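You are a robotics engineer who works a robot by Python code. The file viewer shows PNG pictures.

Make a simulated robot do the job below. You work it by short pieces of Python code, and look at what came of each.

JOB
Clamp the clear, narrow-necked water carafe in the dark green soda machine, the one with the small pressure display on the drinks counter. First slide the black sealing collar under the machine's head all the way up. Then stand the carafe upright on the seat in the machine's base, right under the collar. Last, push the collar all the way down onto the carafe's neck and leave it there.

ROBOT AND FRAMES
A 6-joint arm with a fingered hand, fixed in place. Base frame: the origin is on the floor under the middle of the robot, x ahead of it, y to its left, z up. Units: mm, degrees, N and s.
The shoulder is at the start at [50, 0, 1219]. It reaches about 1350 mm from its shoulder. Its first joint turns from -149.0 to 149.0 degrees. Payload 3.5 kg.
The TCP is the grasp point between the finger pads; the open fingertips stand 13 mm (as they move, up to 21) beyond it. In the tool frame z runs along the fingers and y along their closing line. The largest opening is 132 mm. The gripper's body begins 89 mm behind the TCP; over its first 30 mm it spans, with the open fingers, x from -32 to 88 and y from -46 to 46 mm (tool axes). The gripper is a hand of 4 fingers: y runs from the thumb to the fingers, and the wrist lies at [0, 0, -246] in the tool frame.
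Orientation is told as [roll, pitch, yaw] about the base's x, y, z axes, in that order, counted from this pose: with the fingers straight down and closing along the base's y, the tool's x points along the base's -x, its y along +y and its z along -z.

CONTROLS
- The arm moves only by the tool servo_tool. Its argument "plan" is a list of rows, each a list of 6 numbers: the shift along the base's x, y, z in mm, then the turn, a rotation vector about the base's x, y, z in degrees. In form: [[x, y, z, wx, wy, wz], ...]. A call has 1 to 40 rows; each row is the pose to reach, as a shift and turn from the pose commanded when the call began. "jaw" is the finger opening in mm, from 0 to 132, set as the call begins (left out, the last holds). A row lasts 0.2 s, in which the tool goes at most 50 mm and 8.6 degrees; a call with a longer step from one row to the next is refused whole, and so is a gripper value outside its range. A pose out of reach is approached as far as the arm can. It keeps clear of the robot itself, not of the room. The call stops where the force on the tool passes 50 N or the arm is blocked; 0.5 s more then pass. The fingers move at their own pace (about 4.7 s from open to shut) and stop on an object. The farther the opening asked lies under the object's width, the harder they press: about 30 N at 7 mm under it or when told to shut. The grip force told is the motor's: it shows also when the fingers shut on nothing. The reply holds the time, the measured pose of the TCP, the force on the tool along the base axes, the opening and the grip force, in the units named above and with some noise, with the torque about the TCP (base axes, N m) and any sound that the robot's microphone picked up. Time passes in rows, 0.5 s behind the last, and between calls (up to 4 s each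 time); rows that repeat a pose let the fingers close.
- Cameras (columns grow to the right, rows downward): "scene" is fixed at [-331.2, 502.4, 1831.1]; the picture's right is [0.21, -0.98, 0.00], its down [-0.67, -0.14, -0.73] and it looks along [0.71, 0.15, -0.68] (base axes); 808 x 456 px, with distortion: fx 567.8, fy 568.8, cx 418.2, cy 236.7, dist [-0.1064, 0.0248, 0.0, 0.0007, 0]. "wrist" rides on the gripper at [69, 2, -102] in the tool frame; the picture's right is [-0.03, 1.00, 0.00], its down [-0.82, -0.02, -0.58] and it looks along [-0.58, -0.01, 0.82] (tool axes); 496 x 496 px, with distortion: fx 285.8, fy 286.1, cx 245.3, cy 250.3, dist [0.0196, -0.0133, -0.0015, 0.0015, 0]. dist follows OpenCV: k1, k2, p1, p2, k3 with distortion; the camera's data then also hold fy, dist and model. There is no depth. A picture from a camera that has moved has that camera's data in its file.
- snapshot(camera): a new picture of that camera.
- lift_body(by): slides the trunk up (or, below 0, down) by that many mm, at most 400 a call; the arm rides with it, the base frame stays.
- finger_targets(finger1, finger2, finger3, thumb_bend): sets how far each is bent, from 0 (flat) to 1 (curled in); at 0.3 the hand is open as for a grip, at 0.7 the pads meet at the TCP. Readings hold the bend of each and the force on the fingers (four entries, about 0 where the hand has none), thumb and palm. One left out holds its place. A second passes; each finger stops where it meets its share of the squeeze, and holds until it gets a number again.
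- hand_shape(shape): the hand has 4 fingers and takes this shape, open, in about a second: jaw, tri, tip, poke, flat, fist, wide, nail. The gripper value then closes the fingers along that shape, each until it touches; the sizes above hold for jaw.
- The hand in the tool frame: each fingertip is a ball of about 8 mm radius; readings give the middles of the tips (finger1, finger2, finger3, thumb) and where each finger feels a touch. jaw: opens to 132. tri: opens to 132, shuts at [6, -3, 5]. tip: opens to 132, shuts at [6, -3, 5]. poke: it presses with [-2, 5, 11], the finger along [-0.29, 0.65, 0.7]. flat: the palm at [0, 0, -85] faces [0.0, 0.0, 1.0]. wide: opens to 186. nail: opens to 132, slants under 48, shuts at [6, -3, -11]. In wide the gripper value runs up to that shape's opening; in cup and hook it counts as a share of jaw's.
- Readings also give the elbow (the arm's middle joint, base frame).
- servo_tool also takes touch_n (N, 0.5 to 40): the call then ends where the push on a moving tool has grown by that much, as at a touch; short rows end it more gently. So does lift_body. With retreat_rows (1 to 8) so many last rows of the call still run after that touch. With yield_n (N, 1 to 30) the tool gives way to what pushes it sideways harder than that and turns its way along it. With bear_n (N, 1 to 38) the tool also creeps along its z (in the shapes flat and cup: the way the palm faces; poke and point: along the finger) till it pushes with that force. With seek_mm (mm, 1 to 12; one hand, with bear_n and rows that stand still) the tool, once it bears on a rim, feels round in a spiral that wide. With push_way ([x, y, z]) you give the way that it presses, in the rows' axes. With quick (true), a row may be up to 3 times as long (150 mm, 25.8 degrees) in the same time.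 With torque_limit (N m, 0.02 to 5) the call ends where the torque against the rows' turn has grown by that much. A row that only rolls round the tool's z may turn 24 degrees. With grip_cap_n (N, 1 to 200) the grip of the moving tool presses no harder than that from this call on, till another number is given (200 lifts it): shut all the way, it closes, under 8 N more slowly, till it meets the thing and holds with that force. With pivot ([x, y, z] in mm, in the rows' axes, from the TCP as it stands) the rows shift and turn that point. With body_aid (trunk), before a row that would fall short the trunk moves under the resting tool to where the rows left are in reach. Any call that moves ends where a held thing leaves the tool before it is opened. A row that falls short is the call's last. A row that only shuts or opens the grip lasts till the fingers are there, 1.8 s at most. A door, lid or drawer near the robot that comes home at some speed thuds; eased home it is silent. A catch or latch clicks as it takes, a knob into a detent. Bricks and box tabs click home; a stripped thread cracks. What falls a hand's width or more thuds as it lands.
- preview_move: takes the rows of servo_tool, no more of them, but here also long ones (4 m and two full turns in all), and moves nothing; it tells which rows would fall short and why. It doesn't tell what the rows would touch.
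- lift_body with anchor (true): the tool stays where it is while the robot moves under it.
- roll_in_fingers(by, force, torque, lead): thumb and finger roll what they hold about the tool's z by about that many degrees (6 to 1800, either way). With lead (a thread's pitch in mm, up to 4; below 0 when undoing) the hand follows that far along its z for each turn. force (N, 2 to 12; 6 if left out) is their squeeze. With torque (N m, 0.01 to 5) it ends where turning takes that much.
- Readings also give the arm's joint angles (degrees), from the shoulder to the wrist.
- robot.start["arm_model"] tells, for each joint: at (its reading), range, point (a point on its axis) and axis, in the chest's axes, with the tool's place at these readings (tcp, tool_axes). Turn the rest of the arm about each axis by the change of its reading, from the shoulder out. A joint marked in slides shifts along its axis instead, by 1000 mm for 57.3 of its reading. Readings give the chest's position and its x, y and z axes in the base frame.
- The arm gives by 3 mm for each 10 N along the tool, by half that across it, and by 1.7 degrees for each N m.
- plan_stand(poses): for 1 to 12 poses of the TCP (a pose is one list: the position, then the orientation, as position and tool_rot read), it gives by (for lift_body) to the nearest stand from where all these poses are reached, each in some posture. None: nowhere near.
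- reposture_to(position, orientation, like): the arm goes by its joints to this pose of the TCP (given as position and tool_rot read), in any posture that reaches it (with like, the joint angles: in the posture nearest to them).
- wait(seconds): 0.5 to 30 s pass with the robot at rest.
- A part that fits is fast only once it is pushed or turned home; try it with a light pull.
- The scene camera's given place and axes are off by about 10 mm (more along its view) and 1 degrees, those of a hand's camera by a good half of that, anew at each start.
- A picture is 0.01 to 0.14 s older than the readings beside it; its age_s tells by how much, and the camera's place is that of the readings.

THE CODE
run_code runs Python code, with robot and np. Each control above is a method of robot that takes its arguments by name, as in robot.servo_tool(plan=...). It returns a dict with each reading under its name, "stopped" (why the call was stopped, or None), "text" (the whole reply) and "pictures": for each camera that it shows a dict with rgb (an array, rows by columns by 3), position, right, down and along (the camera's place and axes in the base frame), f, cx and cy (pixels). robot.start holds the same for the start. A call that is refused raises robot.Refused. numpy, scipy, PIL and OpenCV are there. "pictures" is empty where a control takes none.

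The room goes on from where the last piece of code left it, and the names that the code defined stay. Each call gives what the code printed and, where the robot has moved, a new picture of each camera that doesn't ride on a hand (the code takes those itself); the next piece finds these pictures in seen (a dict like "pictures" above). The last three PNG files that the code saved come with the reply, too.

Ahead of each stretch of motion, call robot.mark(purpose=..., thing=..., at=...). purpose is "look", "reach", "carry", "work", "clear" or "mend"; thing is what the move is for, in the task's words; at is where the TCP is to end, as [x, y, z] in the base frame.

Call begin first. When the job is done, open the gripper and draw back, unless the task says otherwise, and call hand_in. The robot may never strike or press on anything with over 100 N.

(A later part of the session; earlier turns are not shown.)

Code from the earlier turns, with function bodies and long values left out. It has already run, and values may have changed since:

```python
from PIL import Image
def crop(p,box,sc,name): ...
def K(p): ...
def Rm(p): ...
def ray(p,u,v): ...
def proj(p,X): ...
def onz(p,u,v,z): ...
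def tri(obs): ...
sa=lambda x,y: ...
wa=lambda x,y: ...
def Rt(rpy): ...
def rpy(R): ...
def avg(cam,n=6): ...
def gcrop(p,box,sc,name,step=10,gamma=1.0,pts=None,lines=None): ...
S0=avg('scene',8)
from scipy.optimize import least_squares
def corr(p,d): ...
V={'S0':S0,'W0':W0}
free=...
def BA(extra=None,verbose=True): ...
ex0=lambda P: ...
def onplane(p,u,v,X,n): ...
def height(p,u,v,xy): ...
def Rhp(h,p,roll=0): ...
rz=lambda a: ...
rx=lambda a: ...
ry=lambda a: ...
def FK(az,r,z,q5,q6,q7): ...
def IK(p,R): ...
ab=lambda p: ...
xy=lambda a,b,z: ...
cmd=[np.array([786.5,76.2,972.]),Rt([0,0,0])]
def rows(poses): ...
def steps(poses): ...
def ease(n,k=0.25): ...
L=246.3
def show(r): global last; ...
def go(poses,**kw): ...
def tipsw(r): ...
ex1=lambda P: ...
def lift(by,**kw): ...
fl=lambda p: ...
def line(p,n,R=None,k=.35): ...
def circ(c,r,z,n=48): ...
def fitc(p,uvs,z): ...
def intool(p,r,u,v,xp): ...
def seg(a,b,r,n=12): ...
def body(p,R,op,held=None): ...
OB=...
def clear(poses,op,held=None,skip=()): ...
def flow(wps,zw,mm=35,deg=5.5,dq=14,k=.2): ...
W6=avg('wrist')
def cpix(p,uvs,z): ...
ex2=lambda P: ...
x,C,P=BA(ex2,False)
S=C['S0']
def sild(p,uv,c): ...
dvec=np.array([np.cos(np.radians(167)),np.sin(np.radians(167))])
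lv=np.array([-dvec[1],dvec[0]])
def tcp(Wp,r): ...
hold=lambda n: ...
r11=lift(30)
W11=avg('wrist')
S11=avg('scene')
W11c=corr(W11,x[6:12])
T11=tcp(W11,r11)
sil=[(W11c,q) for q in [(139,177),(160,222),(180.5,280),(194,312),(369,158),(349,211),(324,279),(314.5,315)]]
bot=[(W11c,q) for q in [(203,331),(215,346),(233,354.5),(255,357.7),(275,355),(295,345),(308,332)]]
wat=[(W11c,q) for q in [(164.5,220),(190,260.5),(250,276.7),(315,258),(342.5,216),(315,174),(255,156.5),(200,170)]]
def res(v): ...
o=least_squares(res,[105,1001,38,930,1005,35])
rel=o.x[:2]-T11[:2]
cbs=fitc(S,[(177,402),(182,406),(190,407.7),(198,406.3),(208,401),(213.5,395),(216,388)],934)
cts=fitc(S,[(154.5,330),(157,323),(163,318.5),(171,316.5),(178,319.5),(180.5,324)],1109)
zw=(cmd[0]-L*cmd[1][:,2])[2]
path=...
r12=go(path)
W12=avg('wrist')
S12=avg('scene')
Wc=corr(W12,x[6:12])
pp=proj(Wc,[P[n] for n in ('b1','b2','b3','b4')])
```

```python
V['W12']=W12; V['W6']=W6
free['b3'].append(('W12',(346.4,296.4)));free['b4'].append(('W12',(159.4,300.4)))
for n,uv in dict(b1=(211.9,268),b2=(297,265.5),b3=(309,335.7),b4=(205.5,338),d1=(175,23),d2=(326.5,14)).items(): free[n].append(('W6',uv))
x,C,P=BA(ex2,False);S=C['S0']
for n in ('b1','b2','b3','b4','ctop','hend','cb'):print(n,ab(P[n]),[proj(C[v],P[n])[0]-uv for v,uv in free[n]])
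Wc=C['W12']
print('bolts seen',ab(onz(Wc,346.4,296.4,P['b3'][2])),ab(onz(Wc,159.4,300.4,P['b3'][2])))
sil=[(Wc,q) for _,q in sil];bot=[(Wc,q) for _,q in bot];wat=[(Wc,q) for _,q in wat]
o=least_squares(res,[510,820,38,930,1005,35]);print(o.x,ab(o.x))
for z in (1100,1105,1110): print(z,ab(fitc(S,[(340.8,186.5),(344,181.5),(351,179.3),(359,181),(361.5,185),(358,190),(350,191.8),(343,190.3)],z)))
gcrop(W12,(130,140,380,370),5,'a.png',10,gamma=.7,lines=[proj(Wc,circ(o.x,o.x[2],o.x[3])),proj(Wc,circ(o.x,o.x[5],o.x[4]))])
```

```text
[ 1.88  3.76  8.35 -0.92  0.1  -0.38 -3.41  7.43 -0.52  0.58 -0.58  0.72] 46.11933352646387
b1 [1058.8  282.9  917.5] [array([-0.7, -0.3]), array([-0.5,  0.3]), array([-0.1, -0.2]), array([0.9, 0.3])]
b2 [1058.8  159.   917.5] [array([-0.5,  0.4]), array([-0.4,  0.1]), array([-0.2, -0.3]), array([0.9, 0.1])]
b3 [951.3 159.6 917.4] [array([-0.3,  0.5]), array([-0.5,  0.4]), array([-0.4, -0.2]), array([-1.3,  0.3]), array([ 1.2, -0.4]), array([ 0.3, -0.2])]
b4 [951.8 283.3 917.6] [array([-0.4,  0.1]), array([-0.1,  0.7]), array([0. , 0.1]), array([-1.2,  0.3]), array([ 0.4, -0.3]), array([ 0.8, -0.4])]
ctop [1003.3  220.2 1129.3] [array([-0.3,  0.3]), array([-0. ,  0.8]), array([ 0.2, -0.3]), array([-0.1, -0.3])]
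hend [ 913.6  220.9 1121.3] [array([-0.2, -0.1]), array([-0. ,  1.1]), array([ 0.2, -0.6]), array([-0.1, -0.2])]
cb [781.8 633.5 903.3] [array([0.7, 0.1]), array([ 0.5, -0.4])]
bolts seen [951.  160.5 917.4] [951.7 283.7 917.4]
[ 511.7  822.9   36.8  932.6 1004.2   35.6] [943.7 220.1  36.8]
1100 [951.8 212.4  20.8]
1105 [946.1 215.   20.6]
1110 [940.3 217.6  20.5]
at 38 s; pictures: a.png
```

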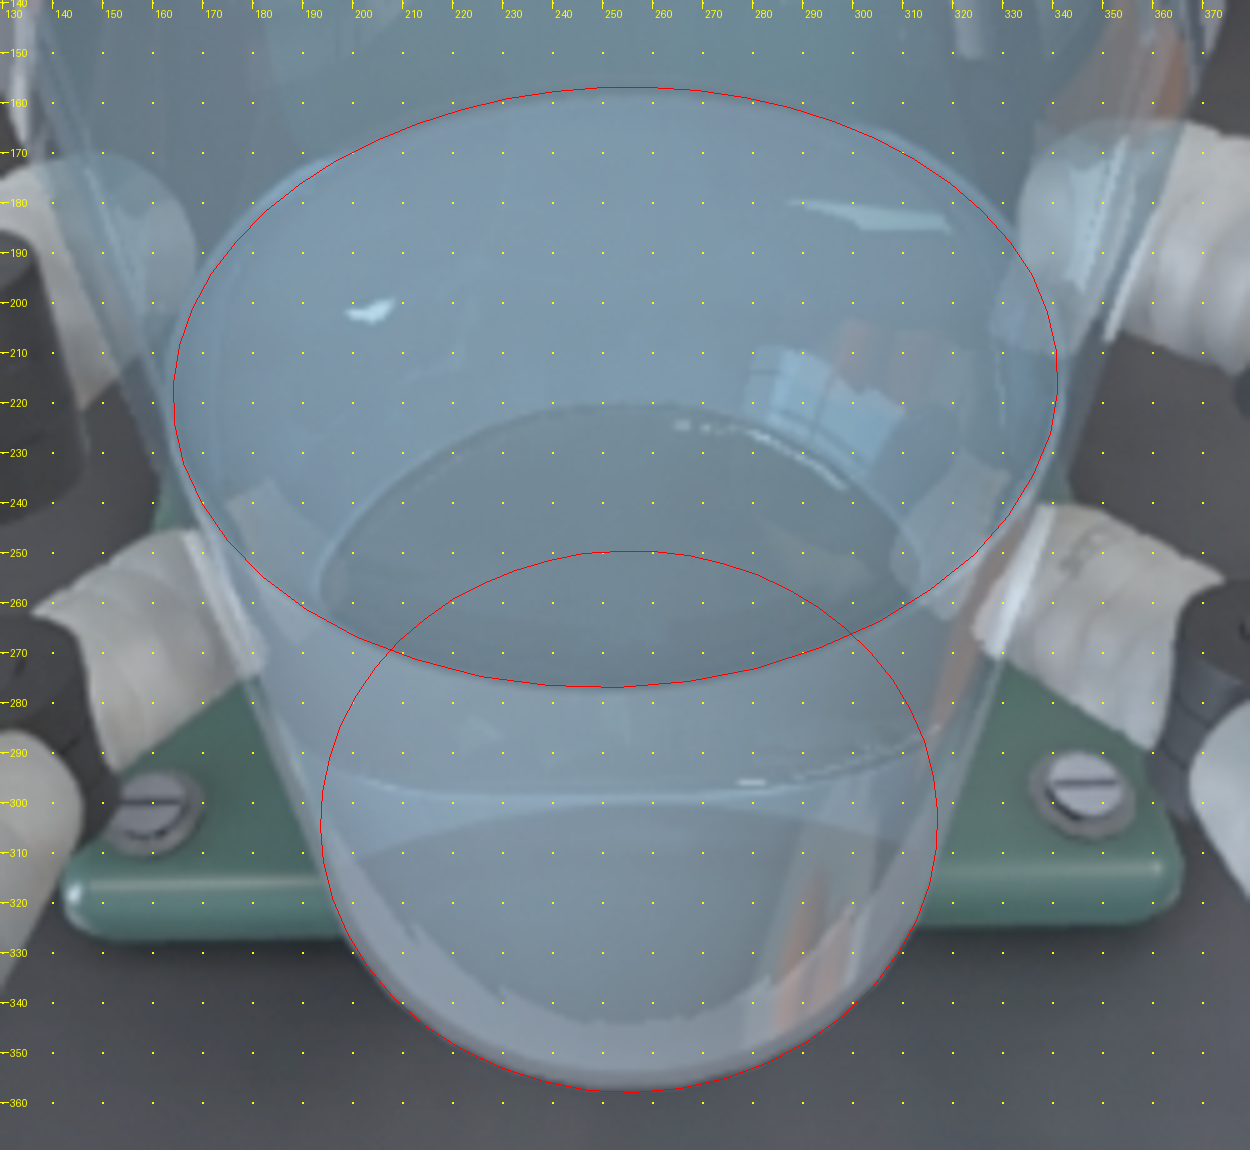

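```python
r=go(line(cmd[0]+xy(60.3,2.4,0),6))
assert r['stopped'] is None
r13=lift(-24,touch_n=4.5)
W13=avg('wrist');S13=avg('scene'); print(ab(tcp(W13,r13)))
Wc=corr(W13,x[6:12]);pp=proj(Wc,[P[n] for n in ('b1','b2','b3','b4')]);print(pp)
ax=xy(1004,220.8,0)
gcrop(W13,(100,140,400,420),4,'a.png',20,gamma=.7,pts=pp,lines=[proj(Wc,circ(ax,36.8,915.5))])
gcrop(S13,(290,130,410,280),7,'b.png',10,gamma=.7,lines=[proj(S,circ(ax,21,1090.5))])
```

```text
{'stopped': None, 'position': [551.6, 862.0, 995.2], 'tool_rot': [-0.8, 75.0, -135.4], 'wrist_force': [-0.4, 0.1, -4.3], 'ft_torque': [0.0, -0.02, 0.05], 'opening': 67.3, 'grasp_force': 21.8, 'finger forces': [18.6, 18.5, 20.0, 0.0, 16.6, 0.0], 'joint angles': [-64.3, 0.0, 8.2, 8.3, -50.5, -24.1, 143.2], 'chest position': [0.7, 0.5, 1060.2]}
['time_s: 39.5', 'shape: jaw', 'bend: [0.51, 0.51, 0.49, 0.49]', 'fingertips: [[18.4, 40.1, 5.2], [-18.6, 40.0, 5.9], [-18.1, -41.3, 5.2], [18.3, -43.4, 5.2]]', 'touch: [[18.1, 36.0, 5.0], [-17.5, 35.6, 5.9], [-17.1, -38.3, 6.1], [17.9, -38.9, 0.5]]', "joints allow a turn about the tool's z of: [30.0, -310.0]", 'trunk travel left (down, up): [-724.0, 246.0]']
ab [999.6 219.5 995.2]
cmd [550.8 863.9 994.2] [   0.   75. -135.]
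{'stopped': 'the force on the tool changed by as much as was asked; the commanded pose is now the measured one', 'position': [551.8, 861.7, 981.0], 'tool_rot': [-1.2, 74.7, -135.7], 'wrist_force': [0.5, -0.5, 2.6], 'ft_torque': [-0.06, 0.12, -0.01], 'opening': 67.4, 'grasp_force': 22.0, 'finger forces': [19.1, 18.9, 20.6, 0.0, 17.5, 0.1], 'joint angles': [-64.3, 0.0, 8.2, 8.3, -49.7, -24.2, 142.6], 'chest position': [-0.5, 0.9, 1046.4]}
['time_s: 41.2', 'shape: jaw', 'bend: [0.51, 0.51, 0.49, 0.49]', 'fingertips: [[18.4, 40.1, 5.2], [-18.6, 40.0, 5.9], [-18.1, -41.3, 5.2], [17.7, -42.8, 4.6]]', 'touch: [[17.5, 35.8, 4.6], [-17.6, 36.4, 6.6], [-18.1, -38.0, 5.4], [18.1, -39.1, 1.0]]', 'trunk travel left (down, up): [-711.0, 259.0]', 'stopped: the force on the tool changed by as much as was asked; the commanded pose is now the measured one']
ab [999.5 219.1 981. ]
cmd [550.8 863.9 980.4]
[998.9 221.9 980.6]
[[172.3 234.2]
 [341.  227.9]
 [388.9 386.7]
 [137.6 390. ]]
at 41 s; pictures: scene, a.png, b.png
```

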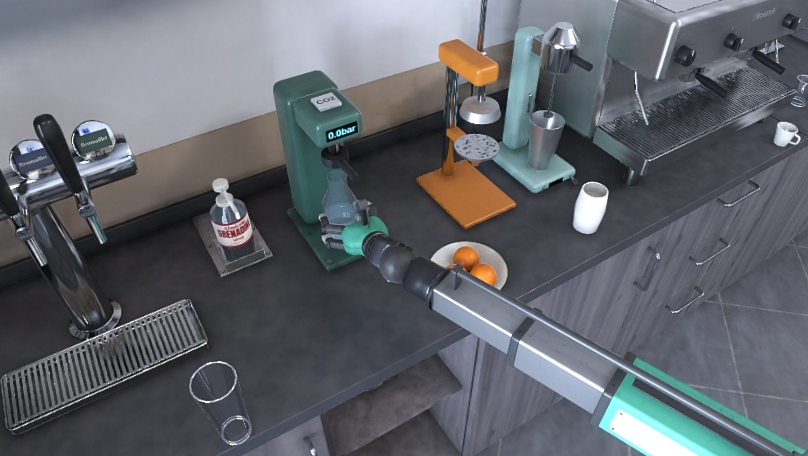

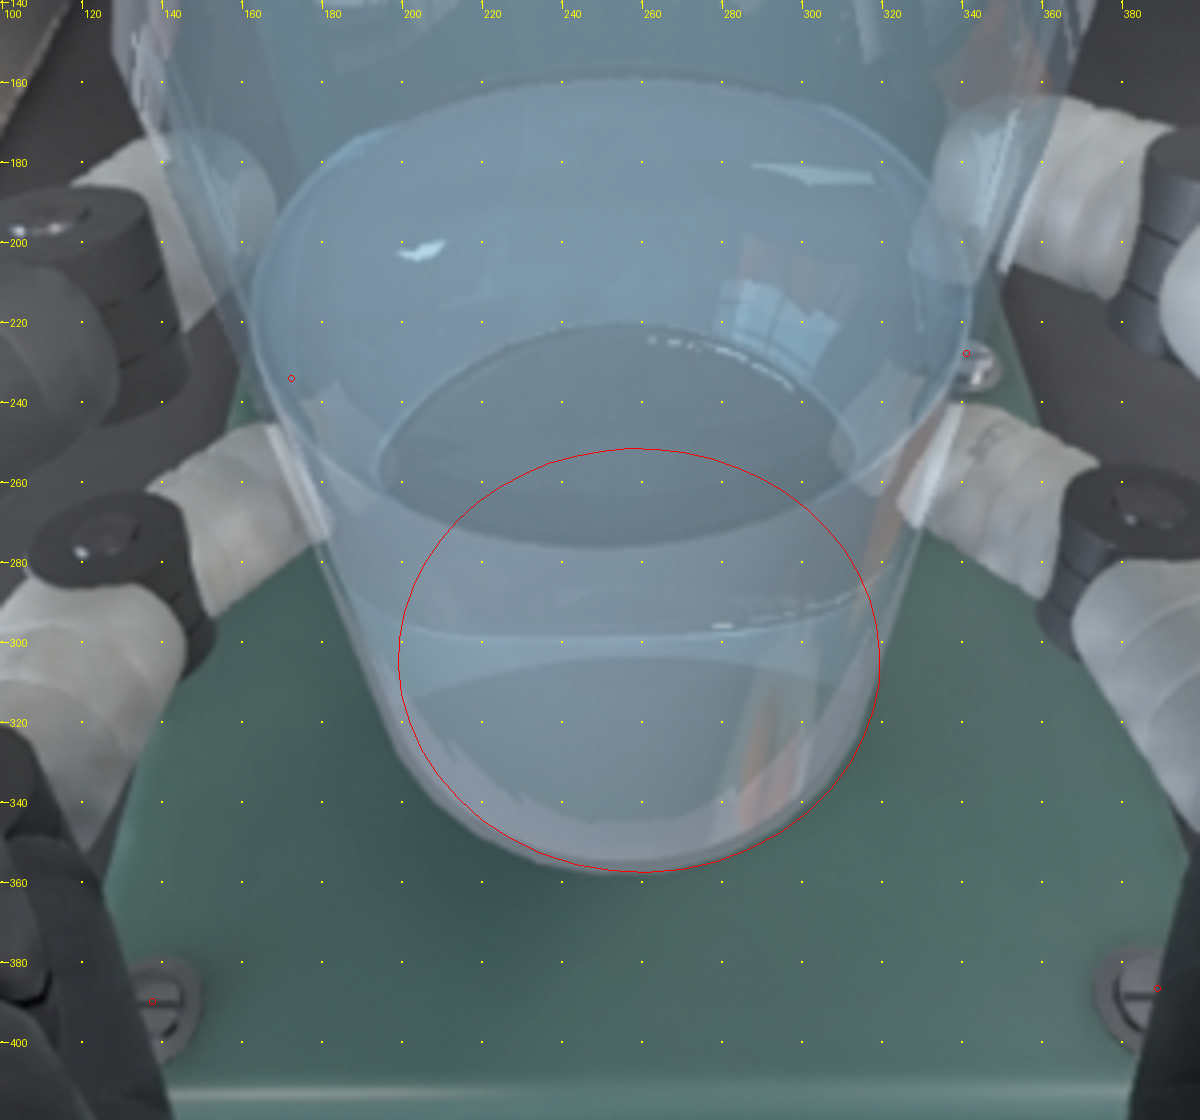

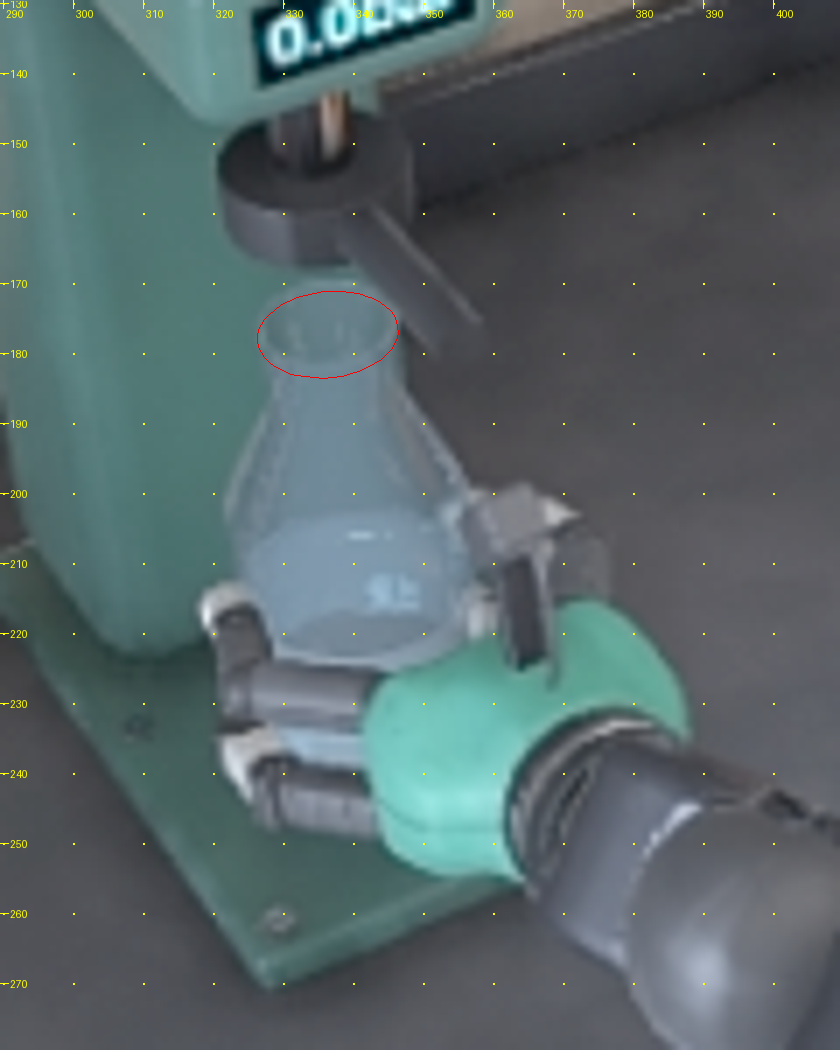

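```python
cmd[1]=Rt(r13['tool_rot'])
p_=xy(878,220.3,cmd[0][2])
robot.mark(purpose='clear',thing='water carafe',at=fl(p_))
r14=go(hold(4)+line(p_,8),jaw=96)
W14=avg('wrist');S14=avg('scene'); print(ab(tcp(W14,r14)))
Wc=corr(W14,x[6:12]);pp=proj(Wc,[P[n] for n in ('b1','b2','b3','b4')]);print(pp)
gcrop(W14,(130,0,380,270),4,'a.png',20,gamma=.7,pts=pp,lines=[proj(Wc,circ(ax,37.2,917.5)),proj(Wc,circ(ax,35.6,989))])
gcrop(S14,(290,130,410,280),7,'b.png',10,gamma=.7,lines=[proj(S,circ(ax,21,1093)),proj(S,circ(ax,37.5,917.5))])
```

```text
{'stopped': None, 'position': [464.5, 773.7, 982.1], 'tool_rot': [-1.0, 74.9, -135.5], 'wrist_force': [-0.2, -0.6, -0.8], 'ft_torque': [-0.01, -0.02, 0.0], 'opening': 94.3, 'grasp_force': 0.0, 'finger forces': [0.0, 0.1, 0.0, 0.1, 0.0, 0.0], 'joint angles': [-67.7, 0.0, 4.9, 5.0, -54.7, -26.7, 148.0], 'chest position': [-0.4, 1.1, 1046.4]}
['time_s: 45.4', 'shape: jaw', 'bend: [0.41, 0.41, 0.41, 0.42]', 'fingertips: [[17.7, 55.9, 5.5], [-18.1, 56.0, 5.2], [-17.9, -56.2, 5.2], [17.8, -56.2, 5.0]]', "joints allow a turn about the tool's z of: [20.0, -320.0]", 'trunk travel left (down, up): [-711.0, 259.0]']
ab [875.5 218.6 982.1]
cmd [465.1 776.6 980.4] [  -1.2   74.7 -135.7]
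[876.4 219.2 982. ]
[[189.  148.2]
 [311.3 142.6]
 [331.7 216.3]
 [171.8 221.6]]
at 45 s; pictures: scene, a.png, b.png
```

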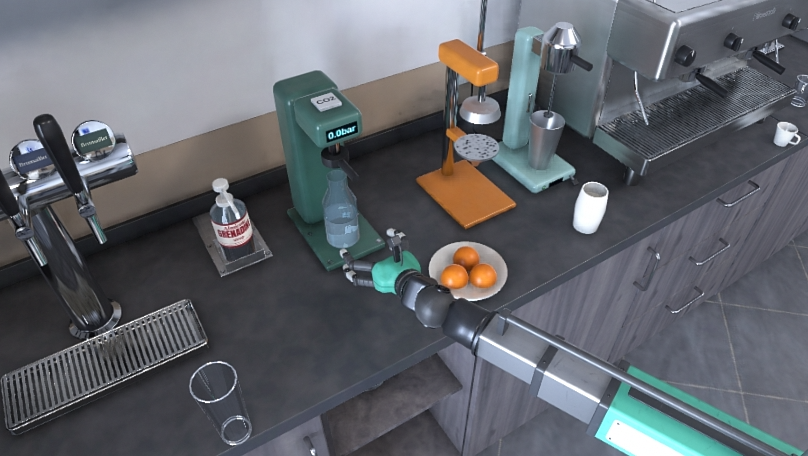

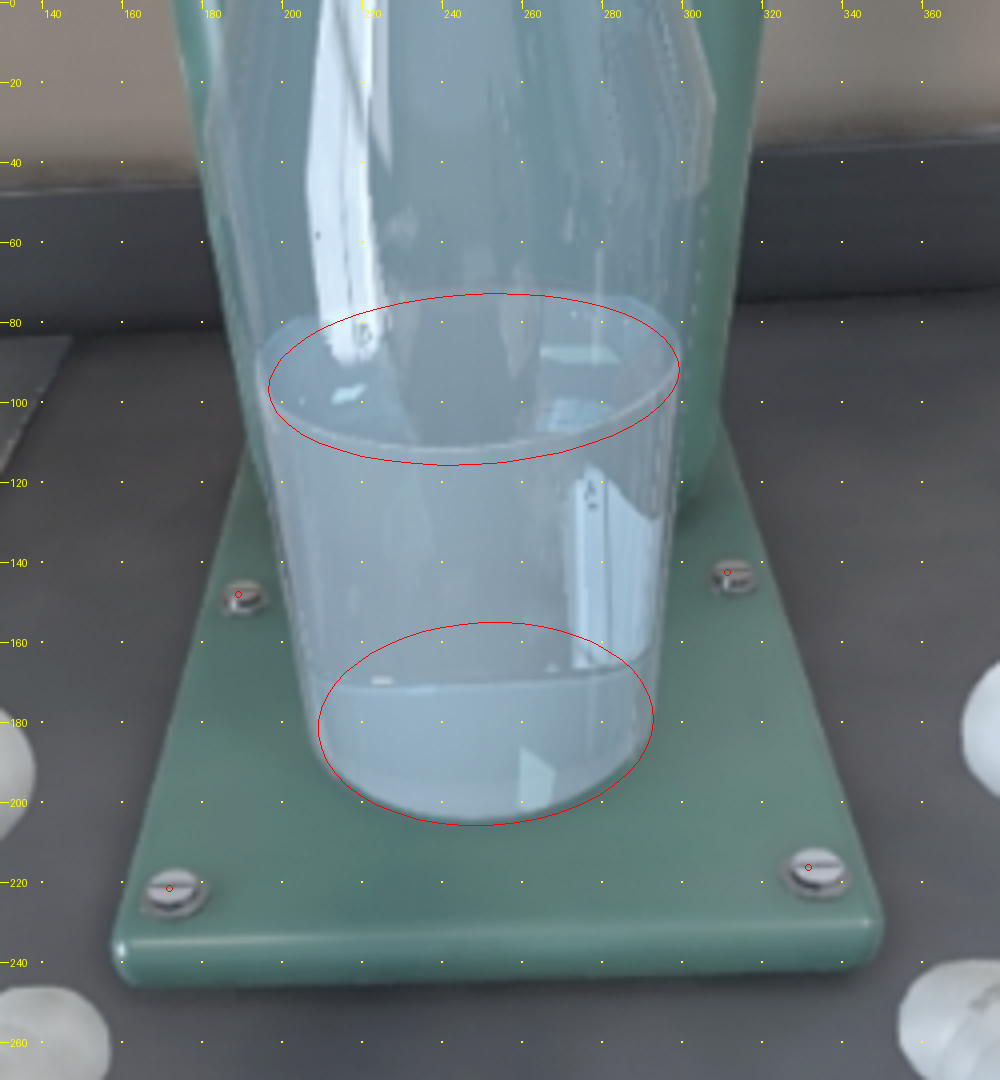

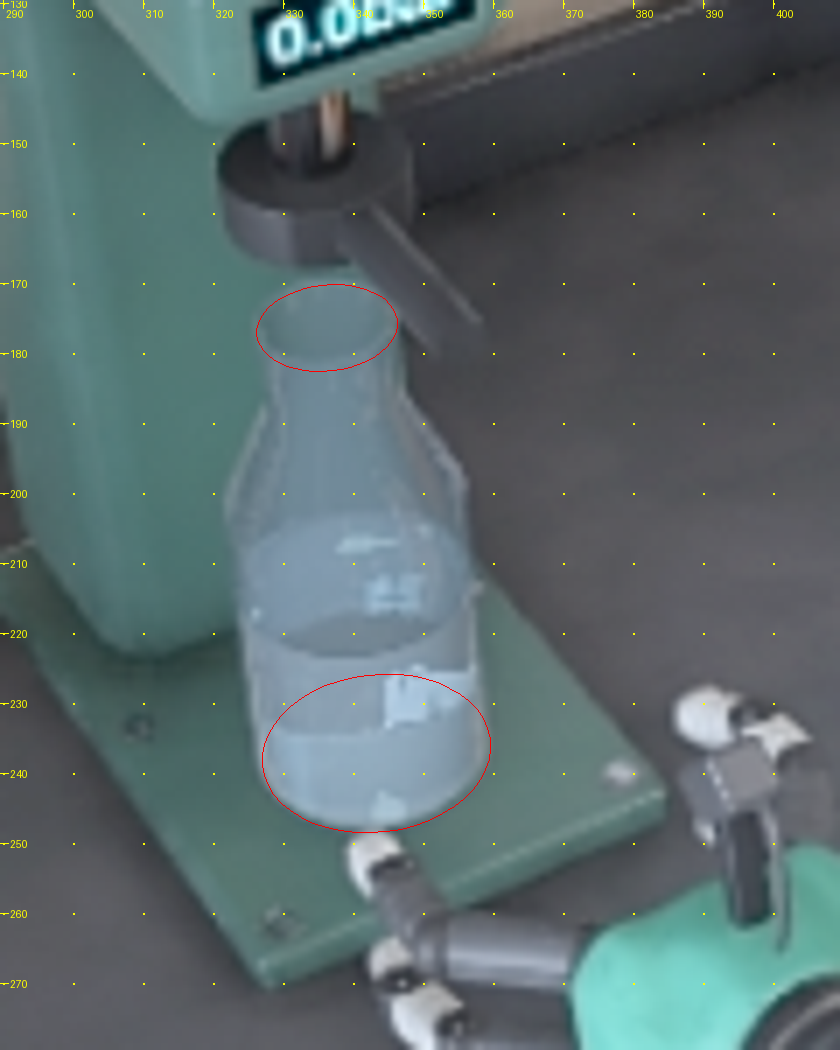

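```python
robot.mark(purpose='reach',thing='black sealing collar',at=fl(xy(930,220,1146)))
r15=lift(164.5)
W15=avg('wrist');print(ab(tcp(W15,r15)))
assert r15['stopped'] is None
r16=go(line(xy(930,220.5,cmd[0][2]),6),jaw=24)
W16=avg('wrist');S16=avg('scene');print(ab(tcp(W16,r16)))
gcrop(W15,(100,20,400,360),3,'a.png',20,gamma=.7)
gcrop(W16,(120,30,380,310),4,'b.png',20,gamma=.7)
```

```text
{'stopped': None, 'position': [464.3, 774.5, 1146.3], 'tool_rot': [-0.9, 74.8, -135.5], 'wrist_force': [-0.3, 0.0, -0.1], 'ft_torque': [0.0, -0.01, 0.01], 'opening': 94.3, 'grasp_force': 0.1, 'finger forces': [0.0, 0.0, 0.0, 0.0, 0.0, 0.1], 'joint angles': [-67.7, 0.0, 4.9, 5.0, -54.6, -26.8, 147.9], 'chest position': [0.0, -0.1, 1210.1]}
['time_s: 47.8', 'shape: jaw', 'bend: [0.41, 0.41, 0.41, 0.42]', 'fingertips: [[17.7, 55.9, 5.5], [-18.1, 56.0, 5.2], [-17.9, -56.2, 5.2], [17.8, -56.2, 5.0]]', 'trunk travel left (down, up): [-876.0, 94.0]']
ab [ 876.   219.3 1146.3]
cmd [ 465.1  776.6 1144.9]
[ 875.7  219.6 1146.1]
{'stopped': None, 'position': [501.5, 810.4, 1147.8], 'tool_rot': [-0.8, 75.0, -135.5], 'wrist_force': [-0.2, -0.8, 0.2], 'ft_torque': [0.01, -0.02, -0.03], 'opening': 26.0, 'grasp_force': 0.1, 'finger forces': [0.1, 0.0, 0.0, 0.0, 0.0, 0.1], 'joint angles': [-66.1, 0.0, 6.3, 6.4, -52.7, -25.4, 145.7], 'chest position': [0.0, -0.2, 1210.1]}
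['time_s: 49.4', 'shape: jaw', 'bend: [0.66, 0.66, 0.66, 0.61]', 'fingertips: [[18.0, 16.1, 3.6], [-18.7, 15.1, 2.9], [-17.9, -16.4, 4.5], [17.5, -21.5, 3.9]]', "joints allow a turn about the tool's z of: [20.0, -310.0]", 'trunk travel left (down, up): [-876.0, 94.0]']
ab [ 927.7  218.4 1147.8]
cmd [ 501.7  813.5 1144.9] [  -1.2   74.7 -135.7]
[ 929.   220.3 1146.2]
at 49 s; pictures: scene, a.png, b.png
```

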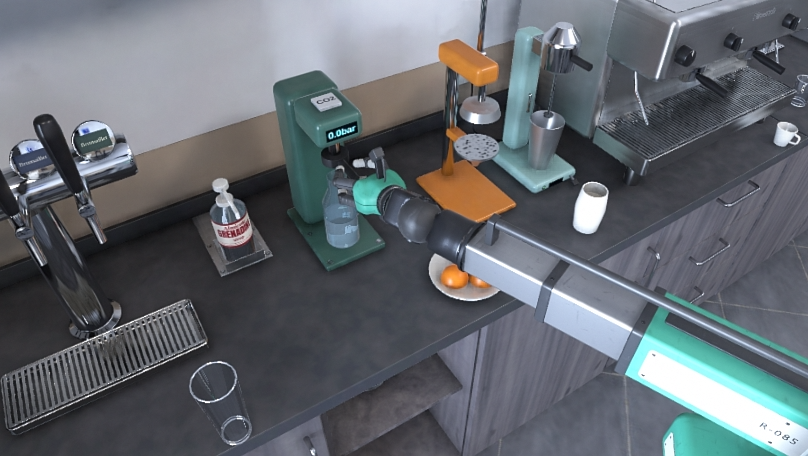

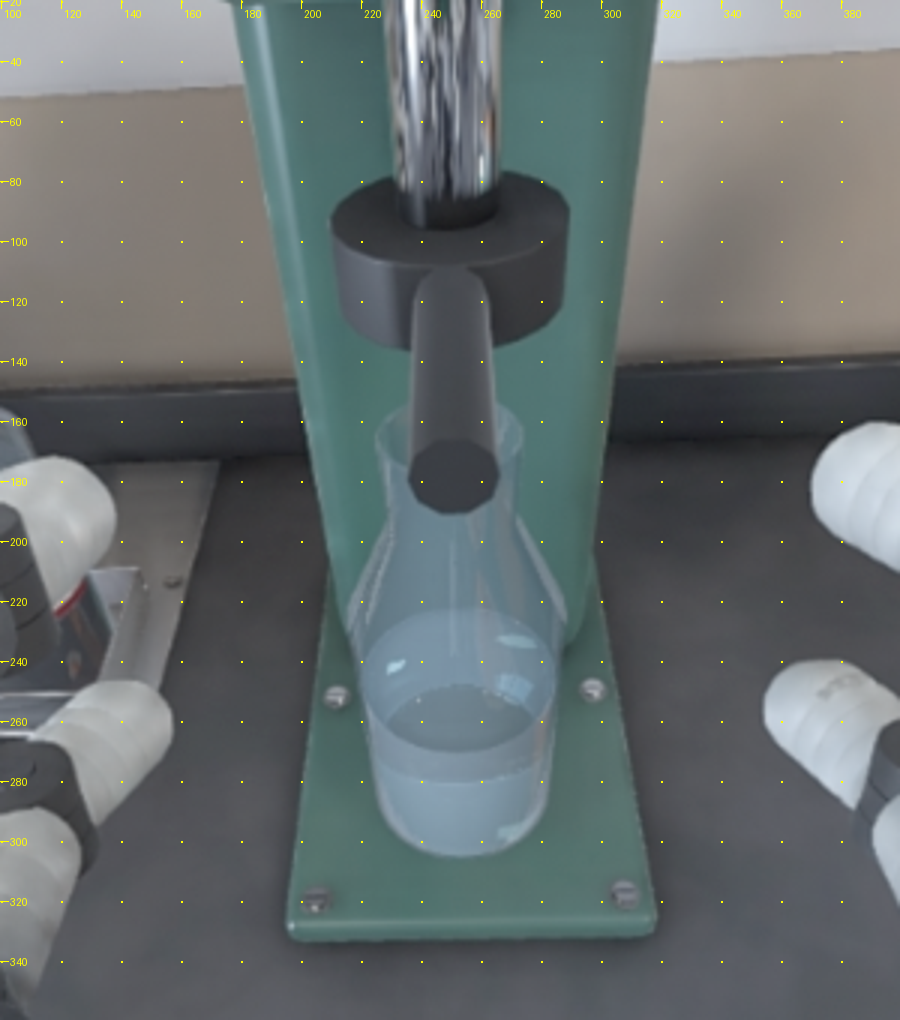

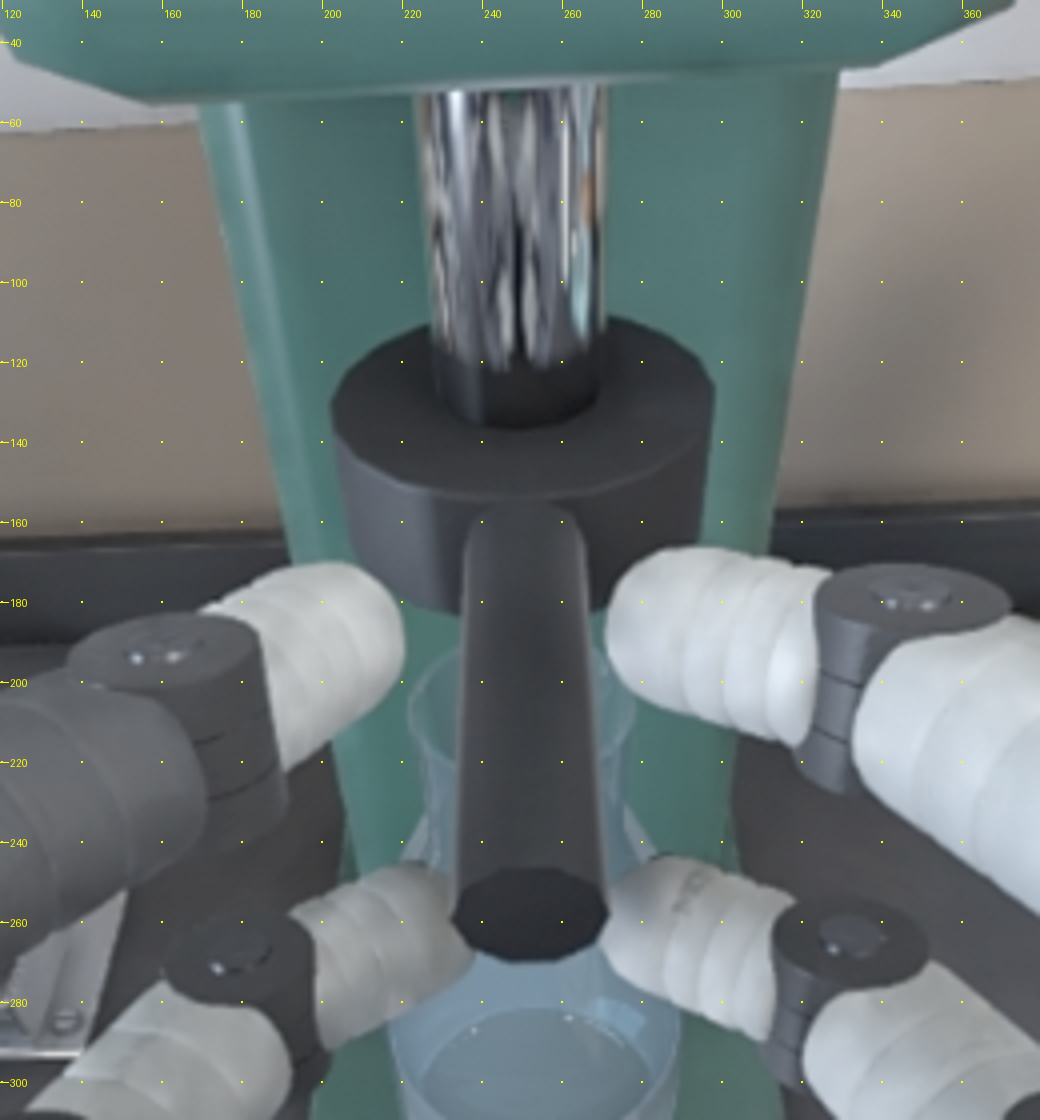

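```python
r=go(hold(1),jaw=0)
robot.mark(purpose='work',thing='black sealing collar',at=fl(xy(930,220,1097)))
r17=lift(-68,touch_n=20)
W17=avg('wrist');S17=avg('scene');print(ab(tcp(W17,r17)))
gcrop(W17,(120,30,380,330),4,'a.png',20,gamma=.7)
gcrop(S17,(290,130,410,280),7,'b.png',10,gamma=.7,lines=[proj(S,circ(ax,21,1093)),proj(S,circ(ax,37.5,917.5))])
```

```text
{'stopped': None, 'position': [501.4, 810.4, 1147.8], 'tool_rot': [-0.9, 75.0, -135.5], 'wrist_force': [0.1, -0.6, -0.2], 'ft_torque': [0.02, 0.03, -0.03], 'opening': 0.0, 'grasp_force': 2.7, 'finger forces': [0.0, 0.0, 0.0, 0.1, 0.0, 0.1], 'joint angles': [-66.1, 0.0, 6.3, 6.4, -52.7, -25.4, 145.7], 'chest position': [0.0, -0.1, 1210.1]}
['time_s: 50.7', 'mean force: [0.05, 0.1, -0.09]', 'shape: jaw', 'bend: [0.71, 0.71, 0.71, 0.7]', 'fingertips: [[17.9, 4.1, 4.1], [-17.6, 5.6, 4.9], [-18.3, -6.2, 4.6], [17.8, -5.6, 4.8]]', "joints allow a turn about the tool's z of: [20.0, -310.0]", 'trunk travel left (down, up): [-876.0, 94.0]']
ab [ 927.6  218.5 1147.8]
cmd [ 501.7  813.5 1144.9] [  -1.2   74.7 -135.7]
{'stopped': 'the force on the tool changed by as much as was asked; the commanded pose is now the measured one', 'position': [501.8, 811.1, 1106.0], 'tool_rot': [-0.9, 75.5, -135.3], 'wrist_force': [1.4, -0.7, 4.0], 'ft_torque': [0.04, -0.07, -0.03], 'opening': 0.0, 'grasp_force': 29.3, 'finger forces': [0.1, 0.0, 0.0, 0.0, 0.0, 0.1], 'joint angles': [-66.0, 0.0, 6.3, 6.4, -53.4, -24.8, 146.2], 'chest position': [-0.6, -0.9, 1167.4]}
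['time_s: 54.1', 'shape: jaw', 'bend: [0.72, 0.72, 0.72, 0.71]', 'fingertips: [[18.1, 3.8, 4.6], [-18.9, 4.3, 3.2], [-18.2, -3.3, 4.4], [17.8, -5.1, 4.1]]', 'trunk travel left (down, up): [-832.0, 138.0]', 'stopped: the force on the tool changed by as much as was asked; the commanded pose is now the measured one']
ab [ 928.4  218.7 1106. ]
cmd [ 501.7  813.5 1102.2]
[ 929.3  220.7 1104.7]
at 54 s; pictures: scene, a.png, b.png
```

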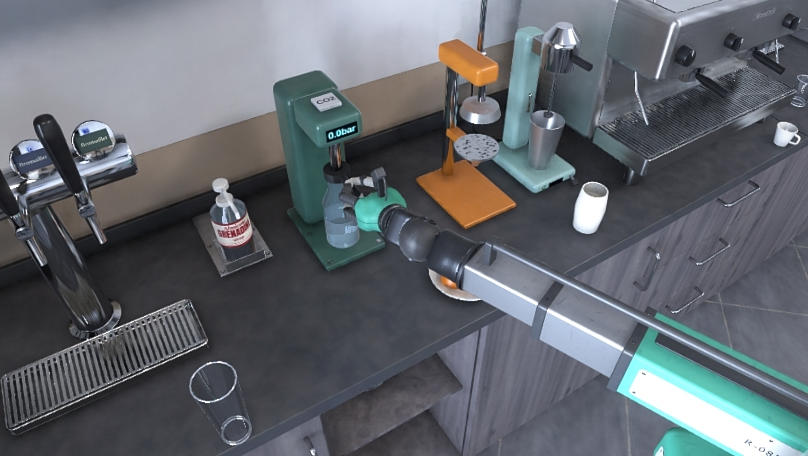

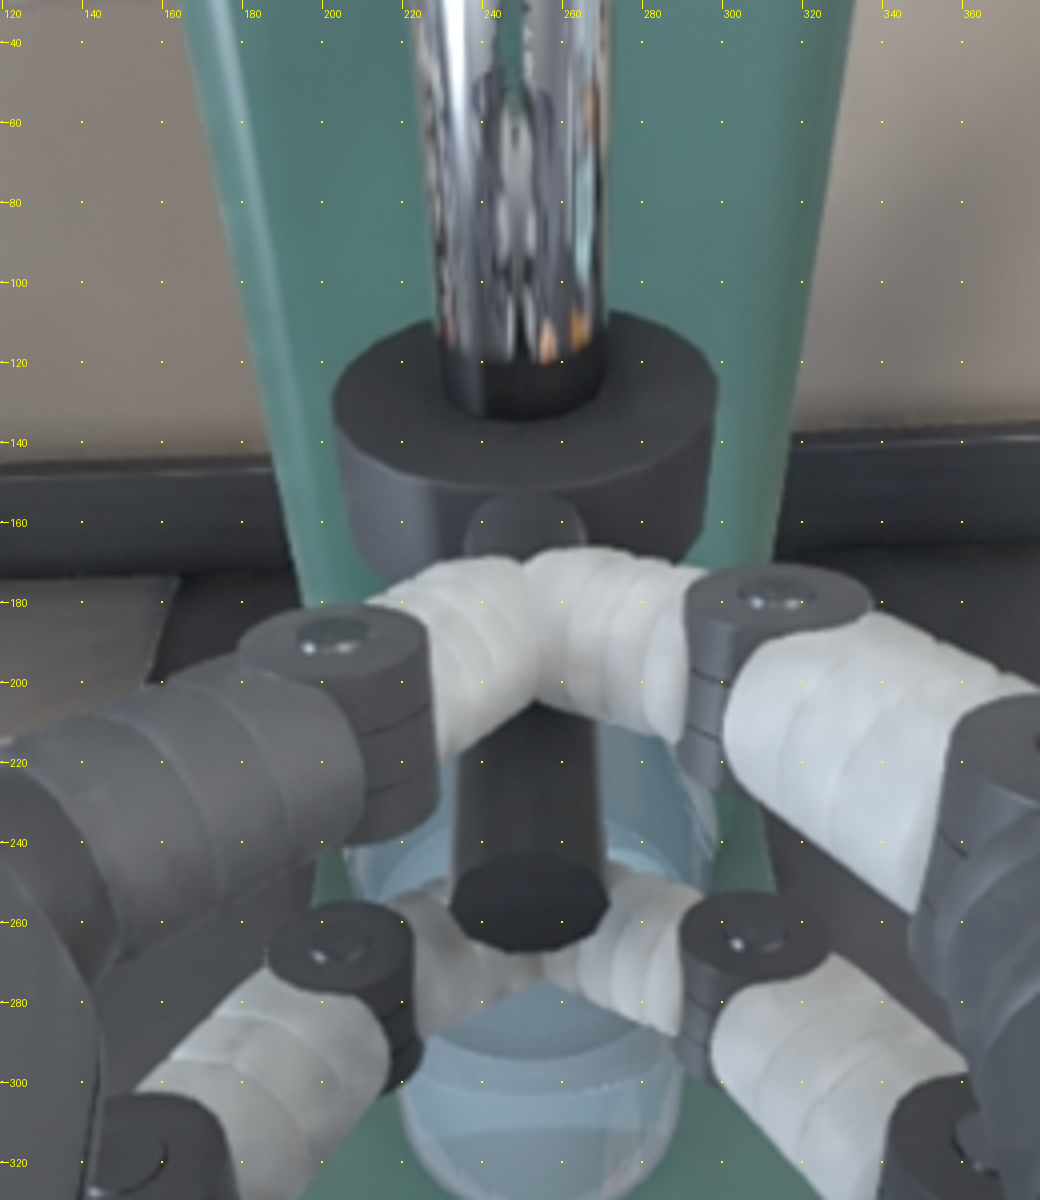

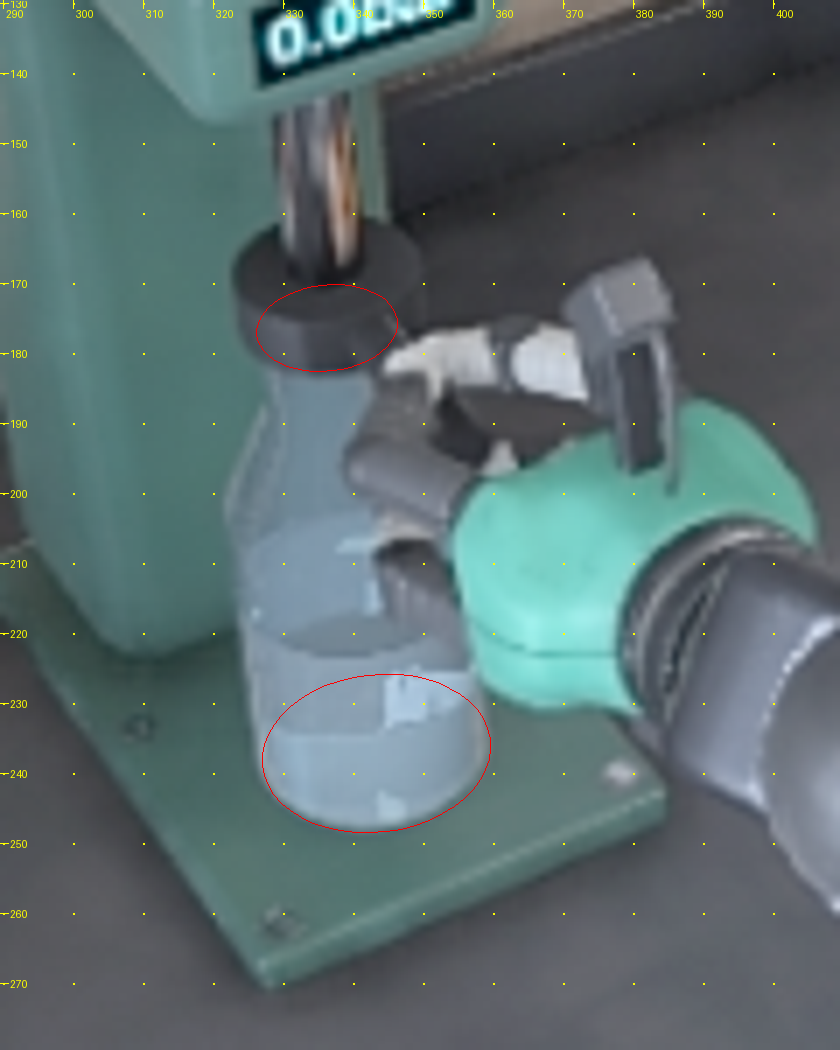

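```python
print('collar top',height(corr(W17,x[6:12]),250.5,125,P['ctop']),height(S,336.1,168.3,P['ctop']))
r18=lift(-10,touch_n=18)
W18=avg('wrist');S18=avg('scene');print(ab(tcp(W18,r18)))
gcrop(W18,(120,30,380,330),4,'a.png',20,gamma=.7)
gcrop(S18,(290,130,410,280),7,'b.png',10,gamma=.7,lines=[proj(S,circ(ax,21,1093)),proj(S,circ(ax,37.5,917.5))])
```

```text
collar top [ 552.7  866.2 1115.4] [ 554.   864.5 1113.8]
{'stopped': 'the force on the tool changed by as much as was asked; the commanded pose is now the measured one', 'position': [502.3, 811.6, 1105.8], 'tool_rot': [0.2, 76.0, -134.0], 'wrist_force': [1.0, -0.3, 8.4], 'ft_torque': [0.06, -0.1, 0.0], 'opening': 0.0, 'grasp_force': 29.9, 'finger forces': [0.1, 0.1, 0.0, 0.0, 0.1, 0.0], 'joint angles': [-66.0, 0.0, 6.3, 6.4, -54.1, -24.4, 146.6], 'chest position': [-0.5, -1.0, 1164.0]}
['time_s: 55.2', 'shape: jaw', 'bend: [0.72, 0.72, 0.72, 0.72]', 'fingertips: [[18.1, 3.8, 4.6], [-18.9, 4.3, 3.2], [-18.2, -3.3, 4.4], [17.8, -5.1, 4.1]]', 'trunk travel left (down, up): [-830.0, 140.0]', 'stopped: the force on the tool changed by as much as was asked; the commanded pose is now the measured one']
ab [ 929.1  218.7 1105.8]
cmd [ 501.7  813.5 1098.8]
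[ 928.6  219.7 1105.3]
at 55 s; pictures: scene, a.png, b.png
```

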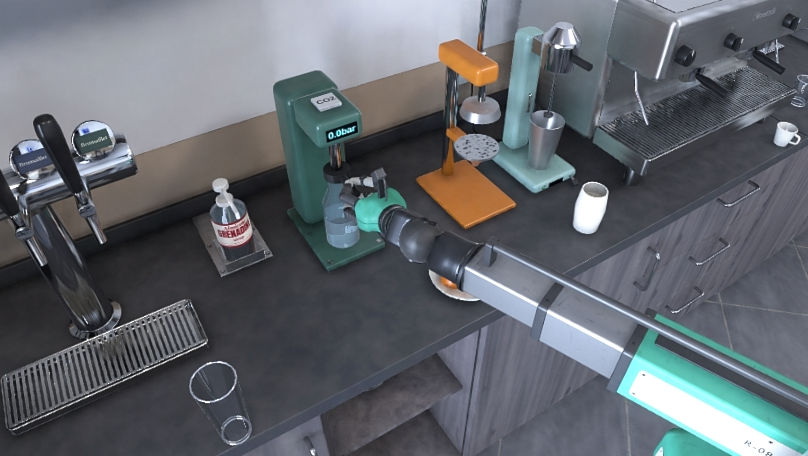

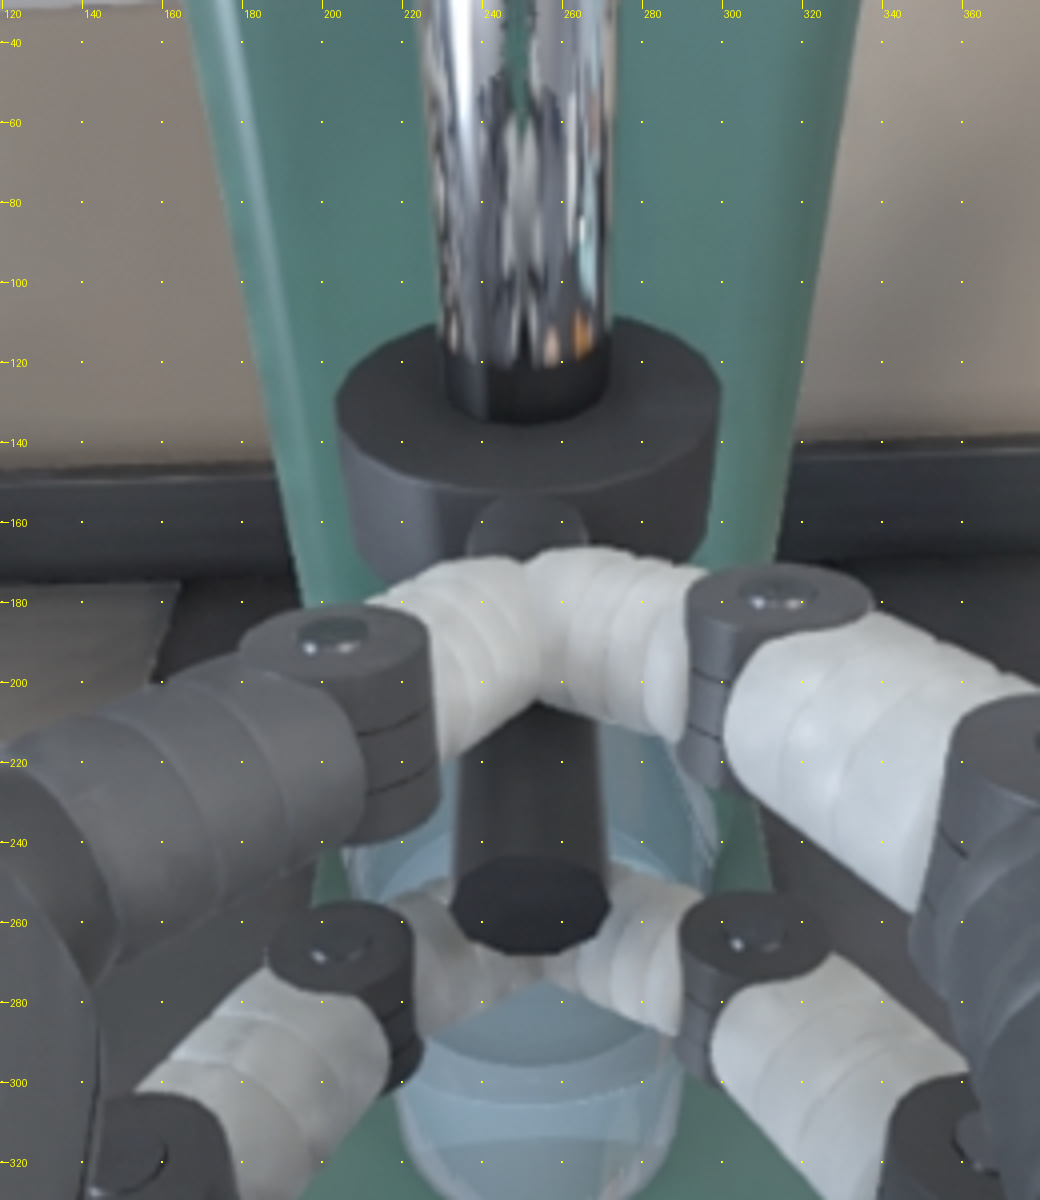

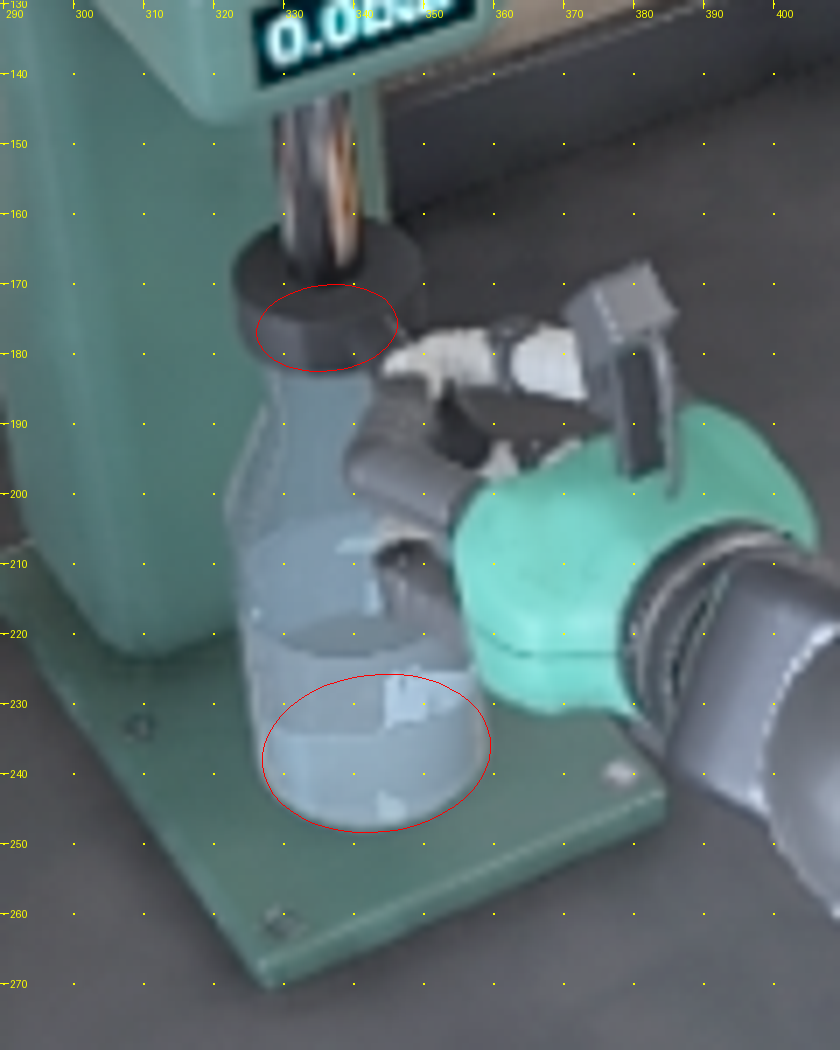

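```python
cmd[0],cmd[1]=np.array(r18['position']),Rt(r18['tool_rot'])
p_=cmd[0]+xy(-130,0,0)
robot.mark(purpose='clear',thing='black sealing collar',at=fl(p_))
r19=go(hold(3)+line(p_,8),jaw=132)
W19=avg('wrist');S19=avg('scene')
gcrop(W19,(140,20,360,310),4,'a.png',20,gamma=.7)
gcrop(S19,(290,130,410,280),7,'b.png',10,gamma=.7)
d=np.abs(S19['rgb'].astype(int)-S0['rgb']).clip(0,80)*3
Image.fromarray(d.astype(np.uint8)).resize((1616,912)).save('c.png')
```

```text
{'stopped': None, 'position': [409.7, 721.4, 1103.5], 'tool_rot': [0.3, 75.7, -133.8], 'wrist_force': [-0.6, -0.2, 0.4], 'ft_torque': [-0.01, -0.02, 0.02], 'opening': 131.4, 'grasp_force': 0.1, 'finger forces': [0.1, 0.1, 0.0, 0.0, 0.1, 0.0], 'joint angles': [-70.6, 0.0, 2.9, 3.0, -58.8, -28.4, 151.9], 'chest position': [0.2, -0.1, 1163.7]}
['time_s: 59.2', 'shape: jaw', 'bend: [0.3, 0.3, 0.3, 0.28]', 'fingertips: [[18.2, 74.1, 6.2], [-17.8, 74.5, 4.9], [-18.2, -72.9, 6.5], [18.3, -74.2, 5.4]]', "joints allow a turn about the tool's z of: [20.0, -320.0]", 'trunk travel left (down, up): [-829.0, 141.0]']
ab [ 799.8  220.4 1103.5]
cmd [ 410.4  719.7 1105.8] [   0.2   76.  -134. ]
at 59 s; pictures: scene, a.png, b.png, c.png
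```

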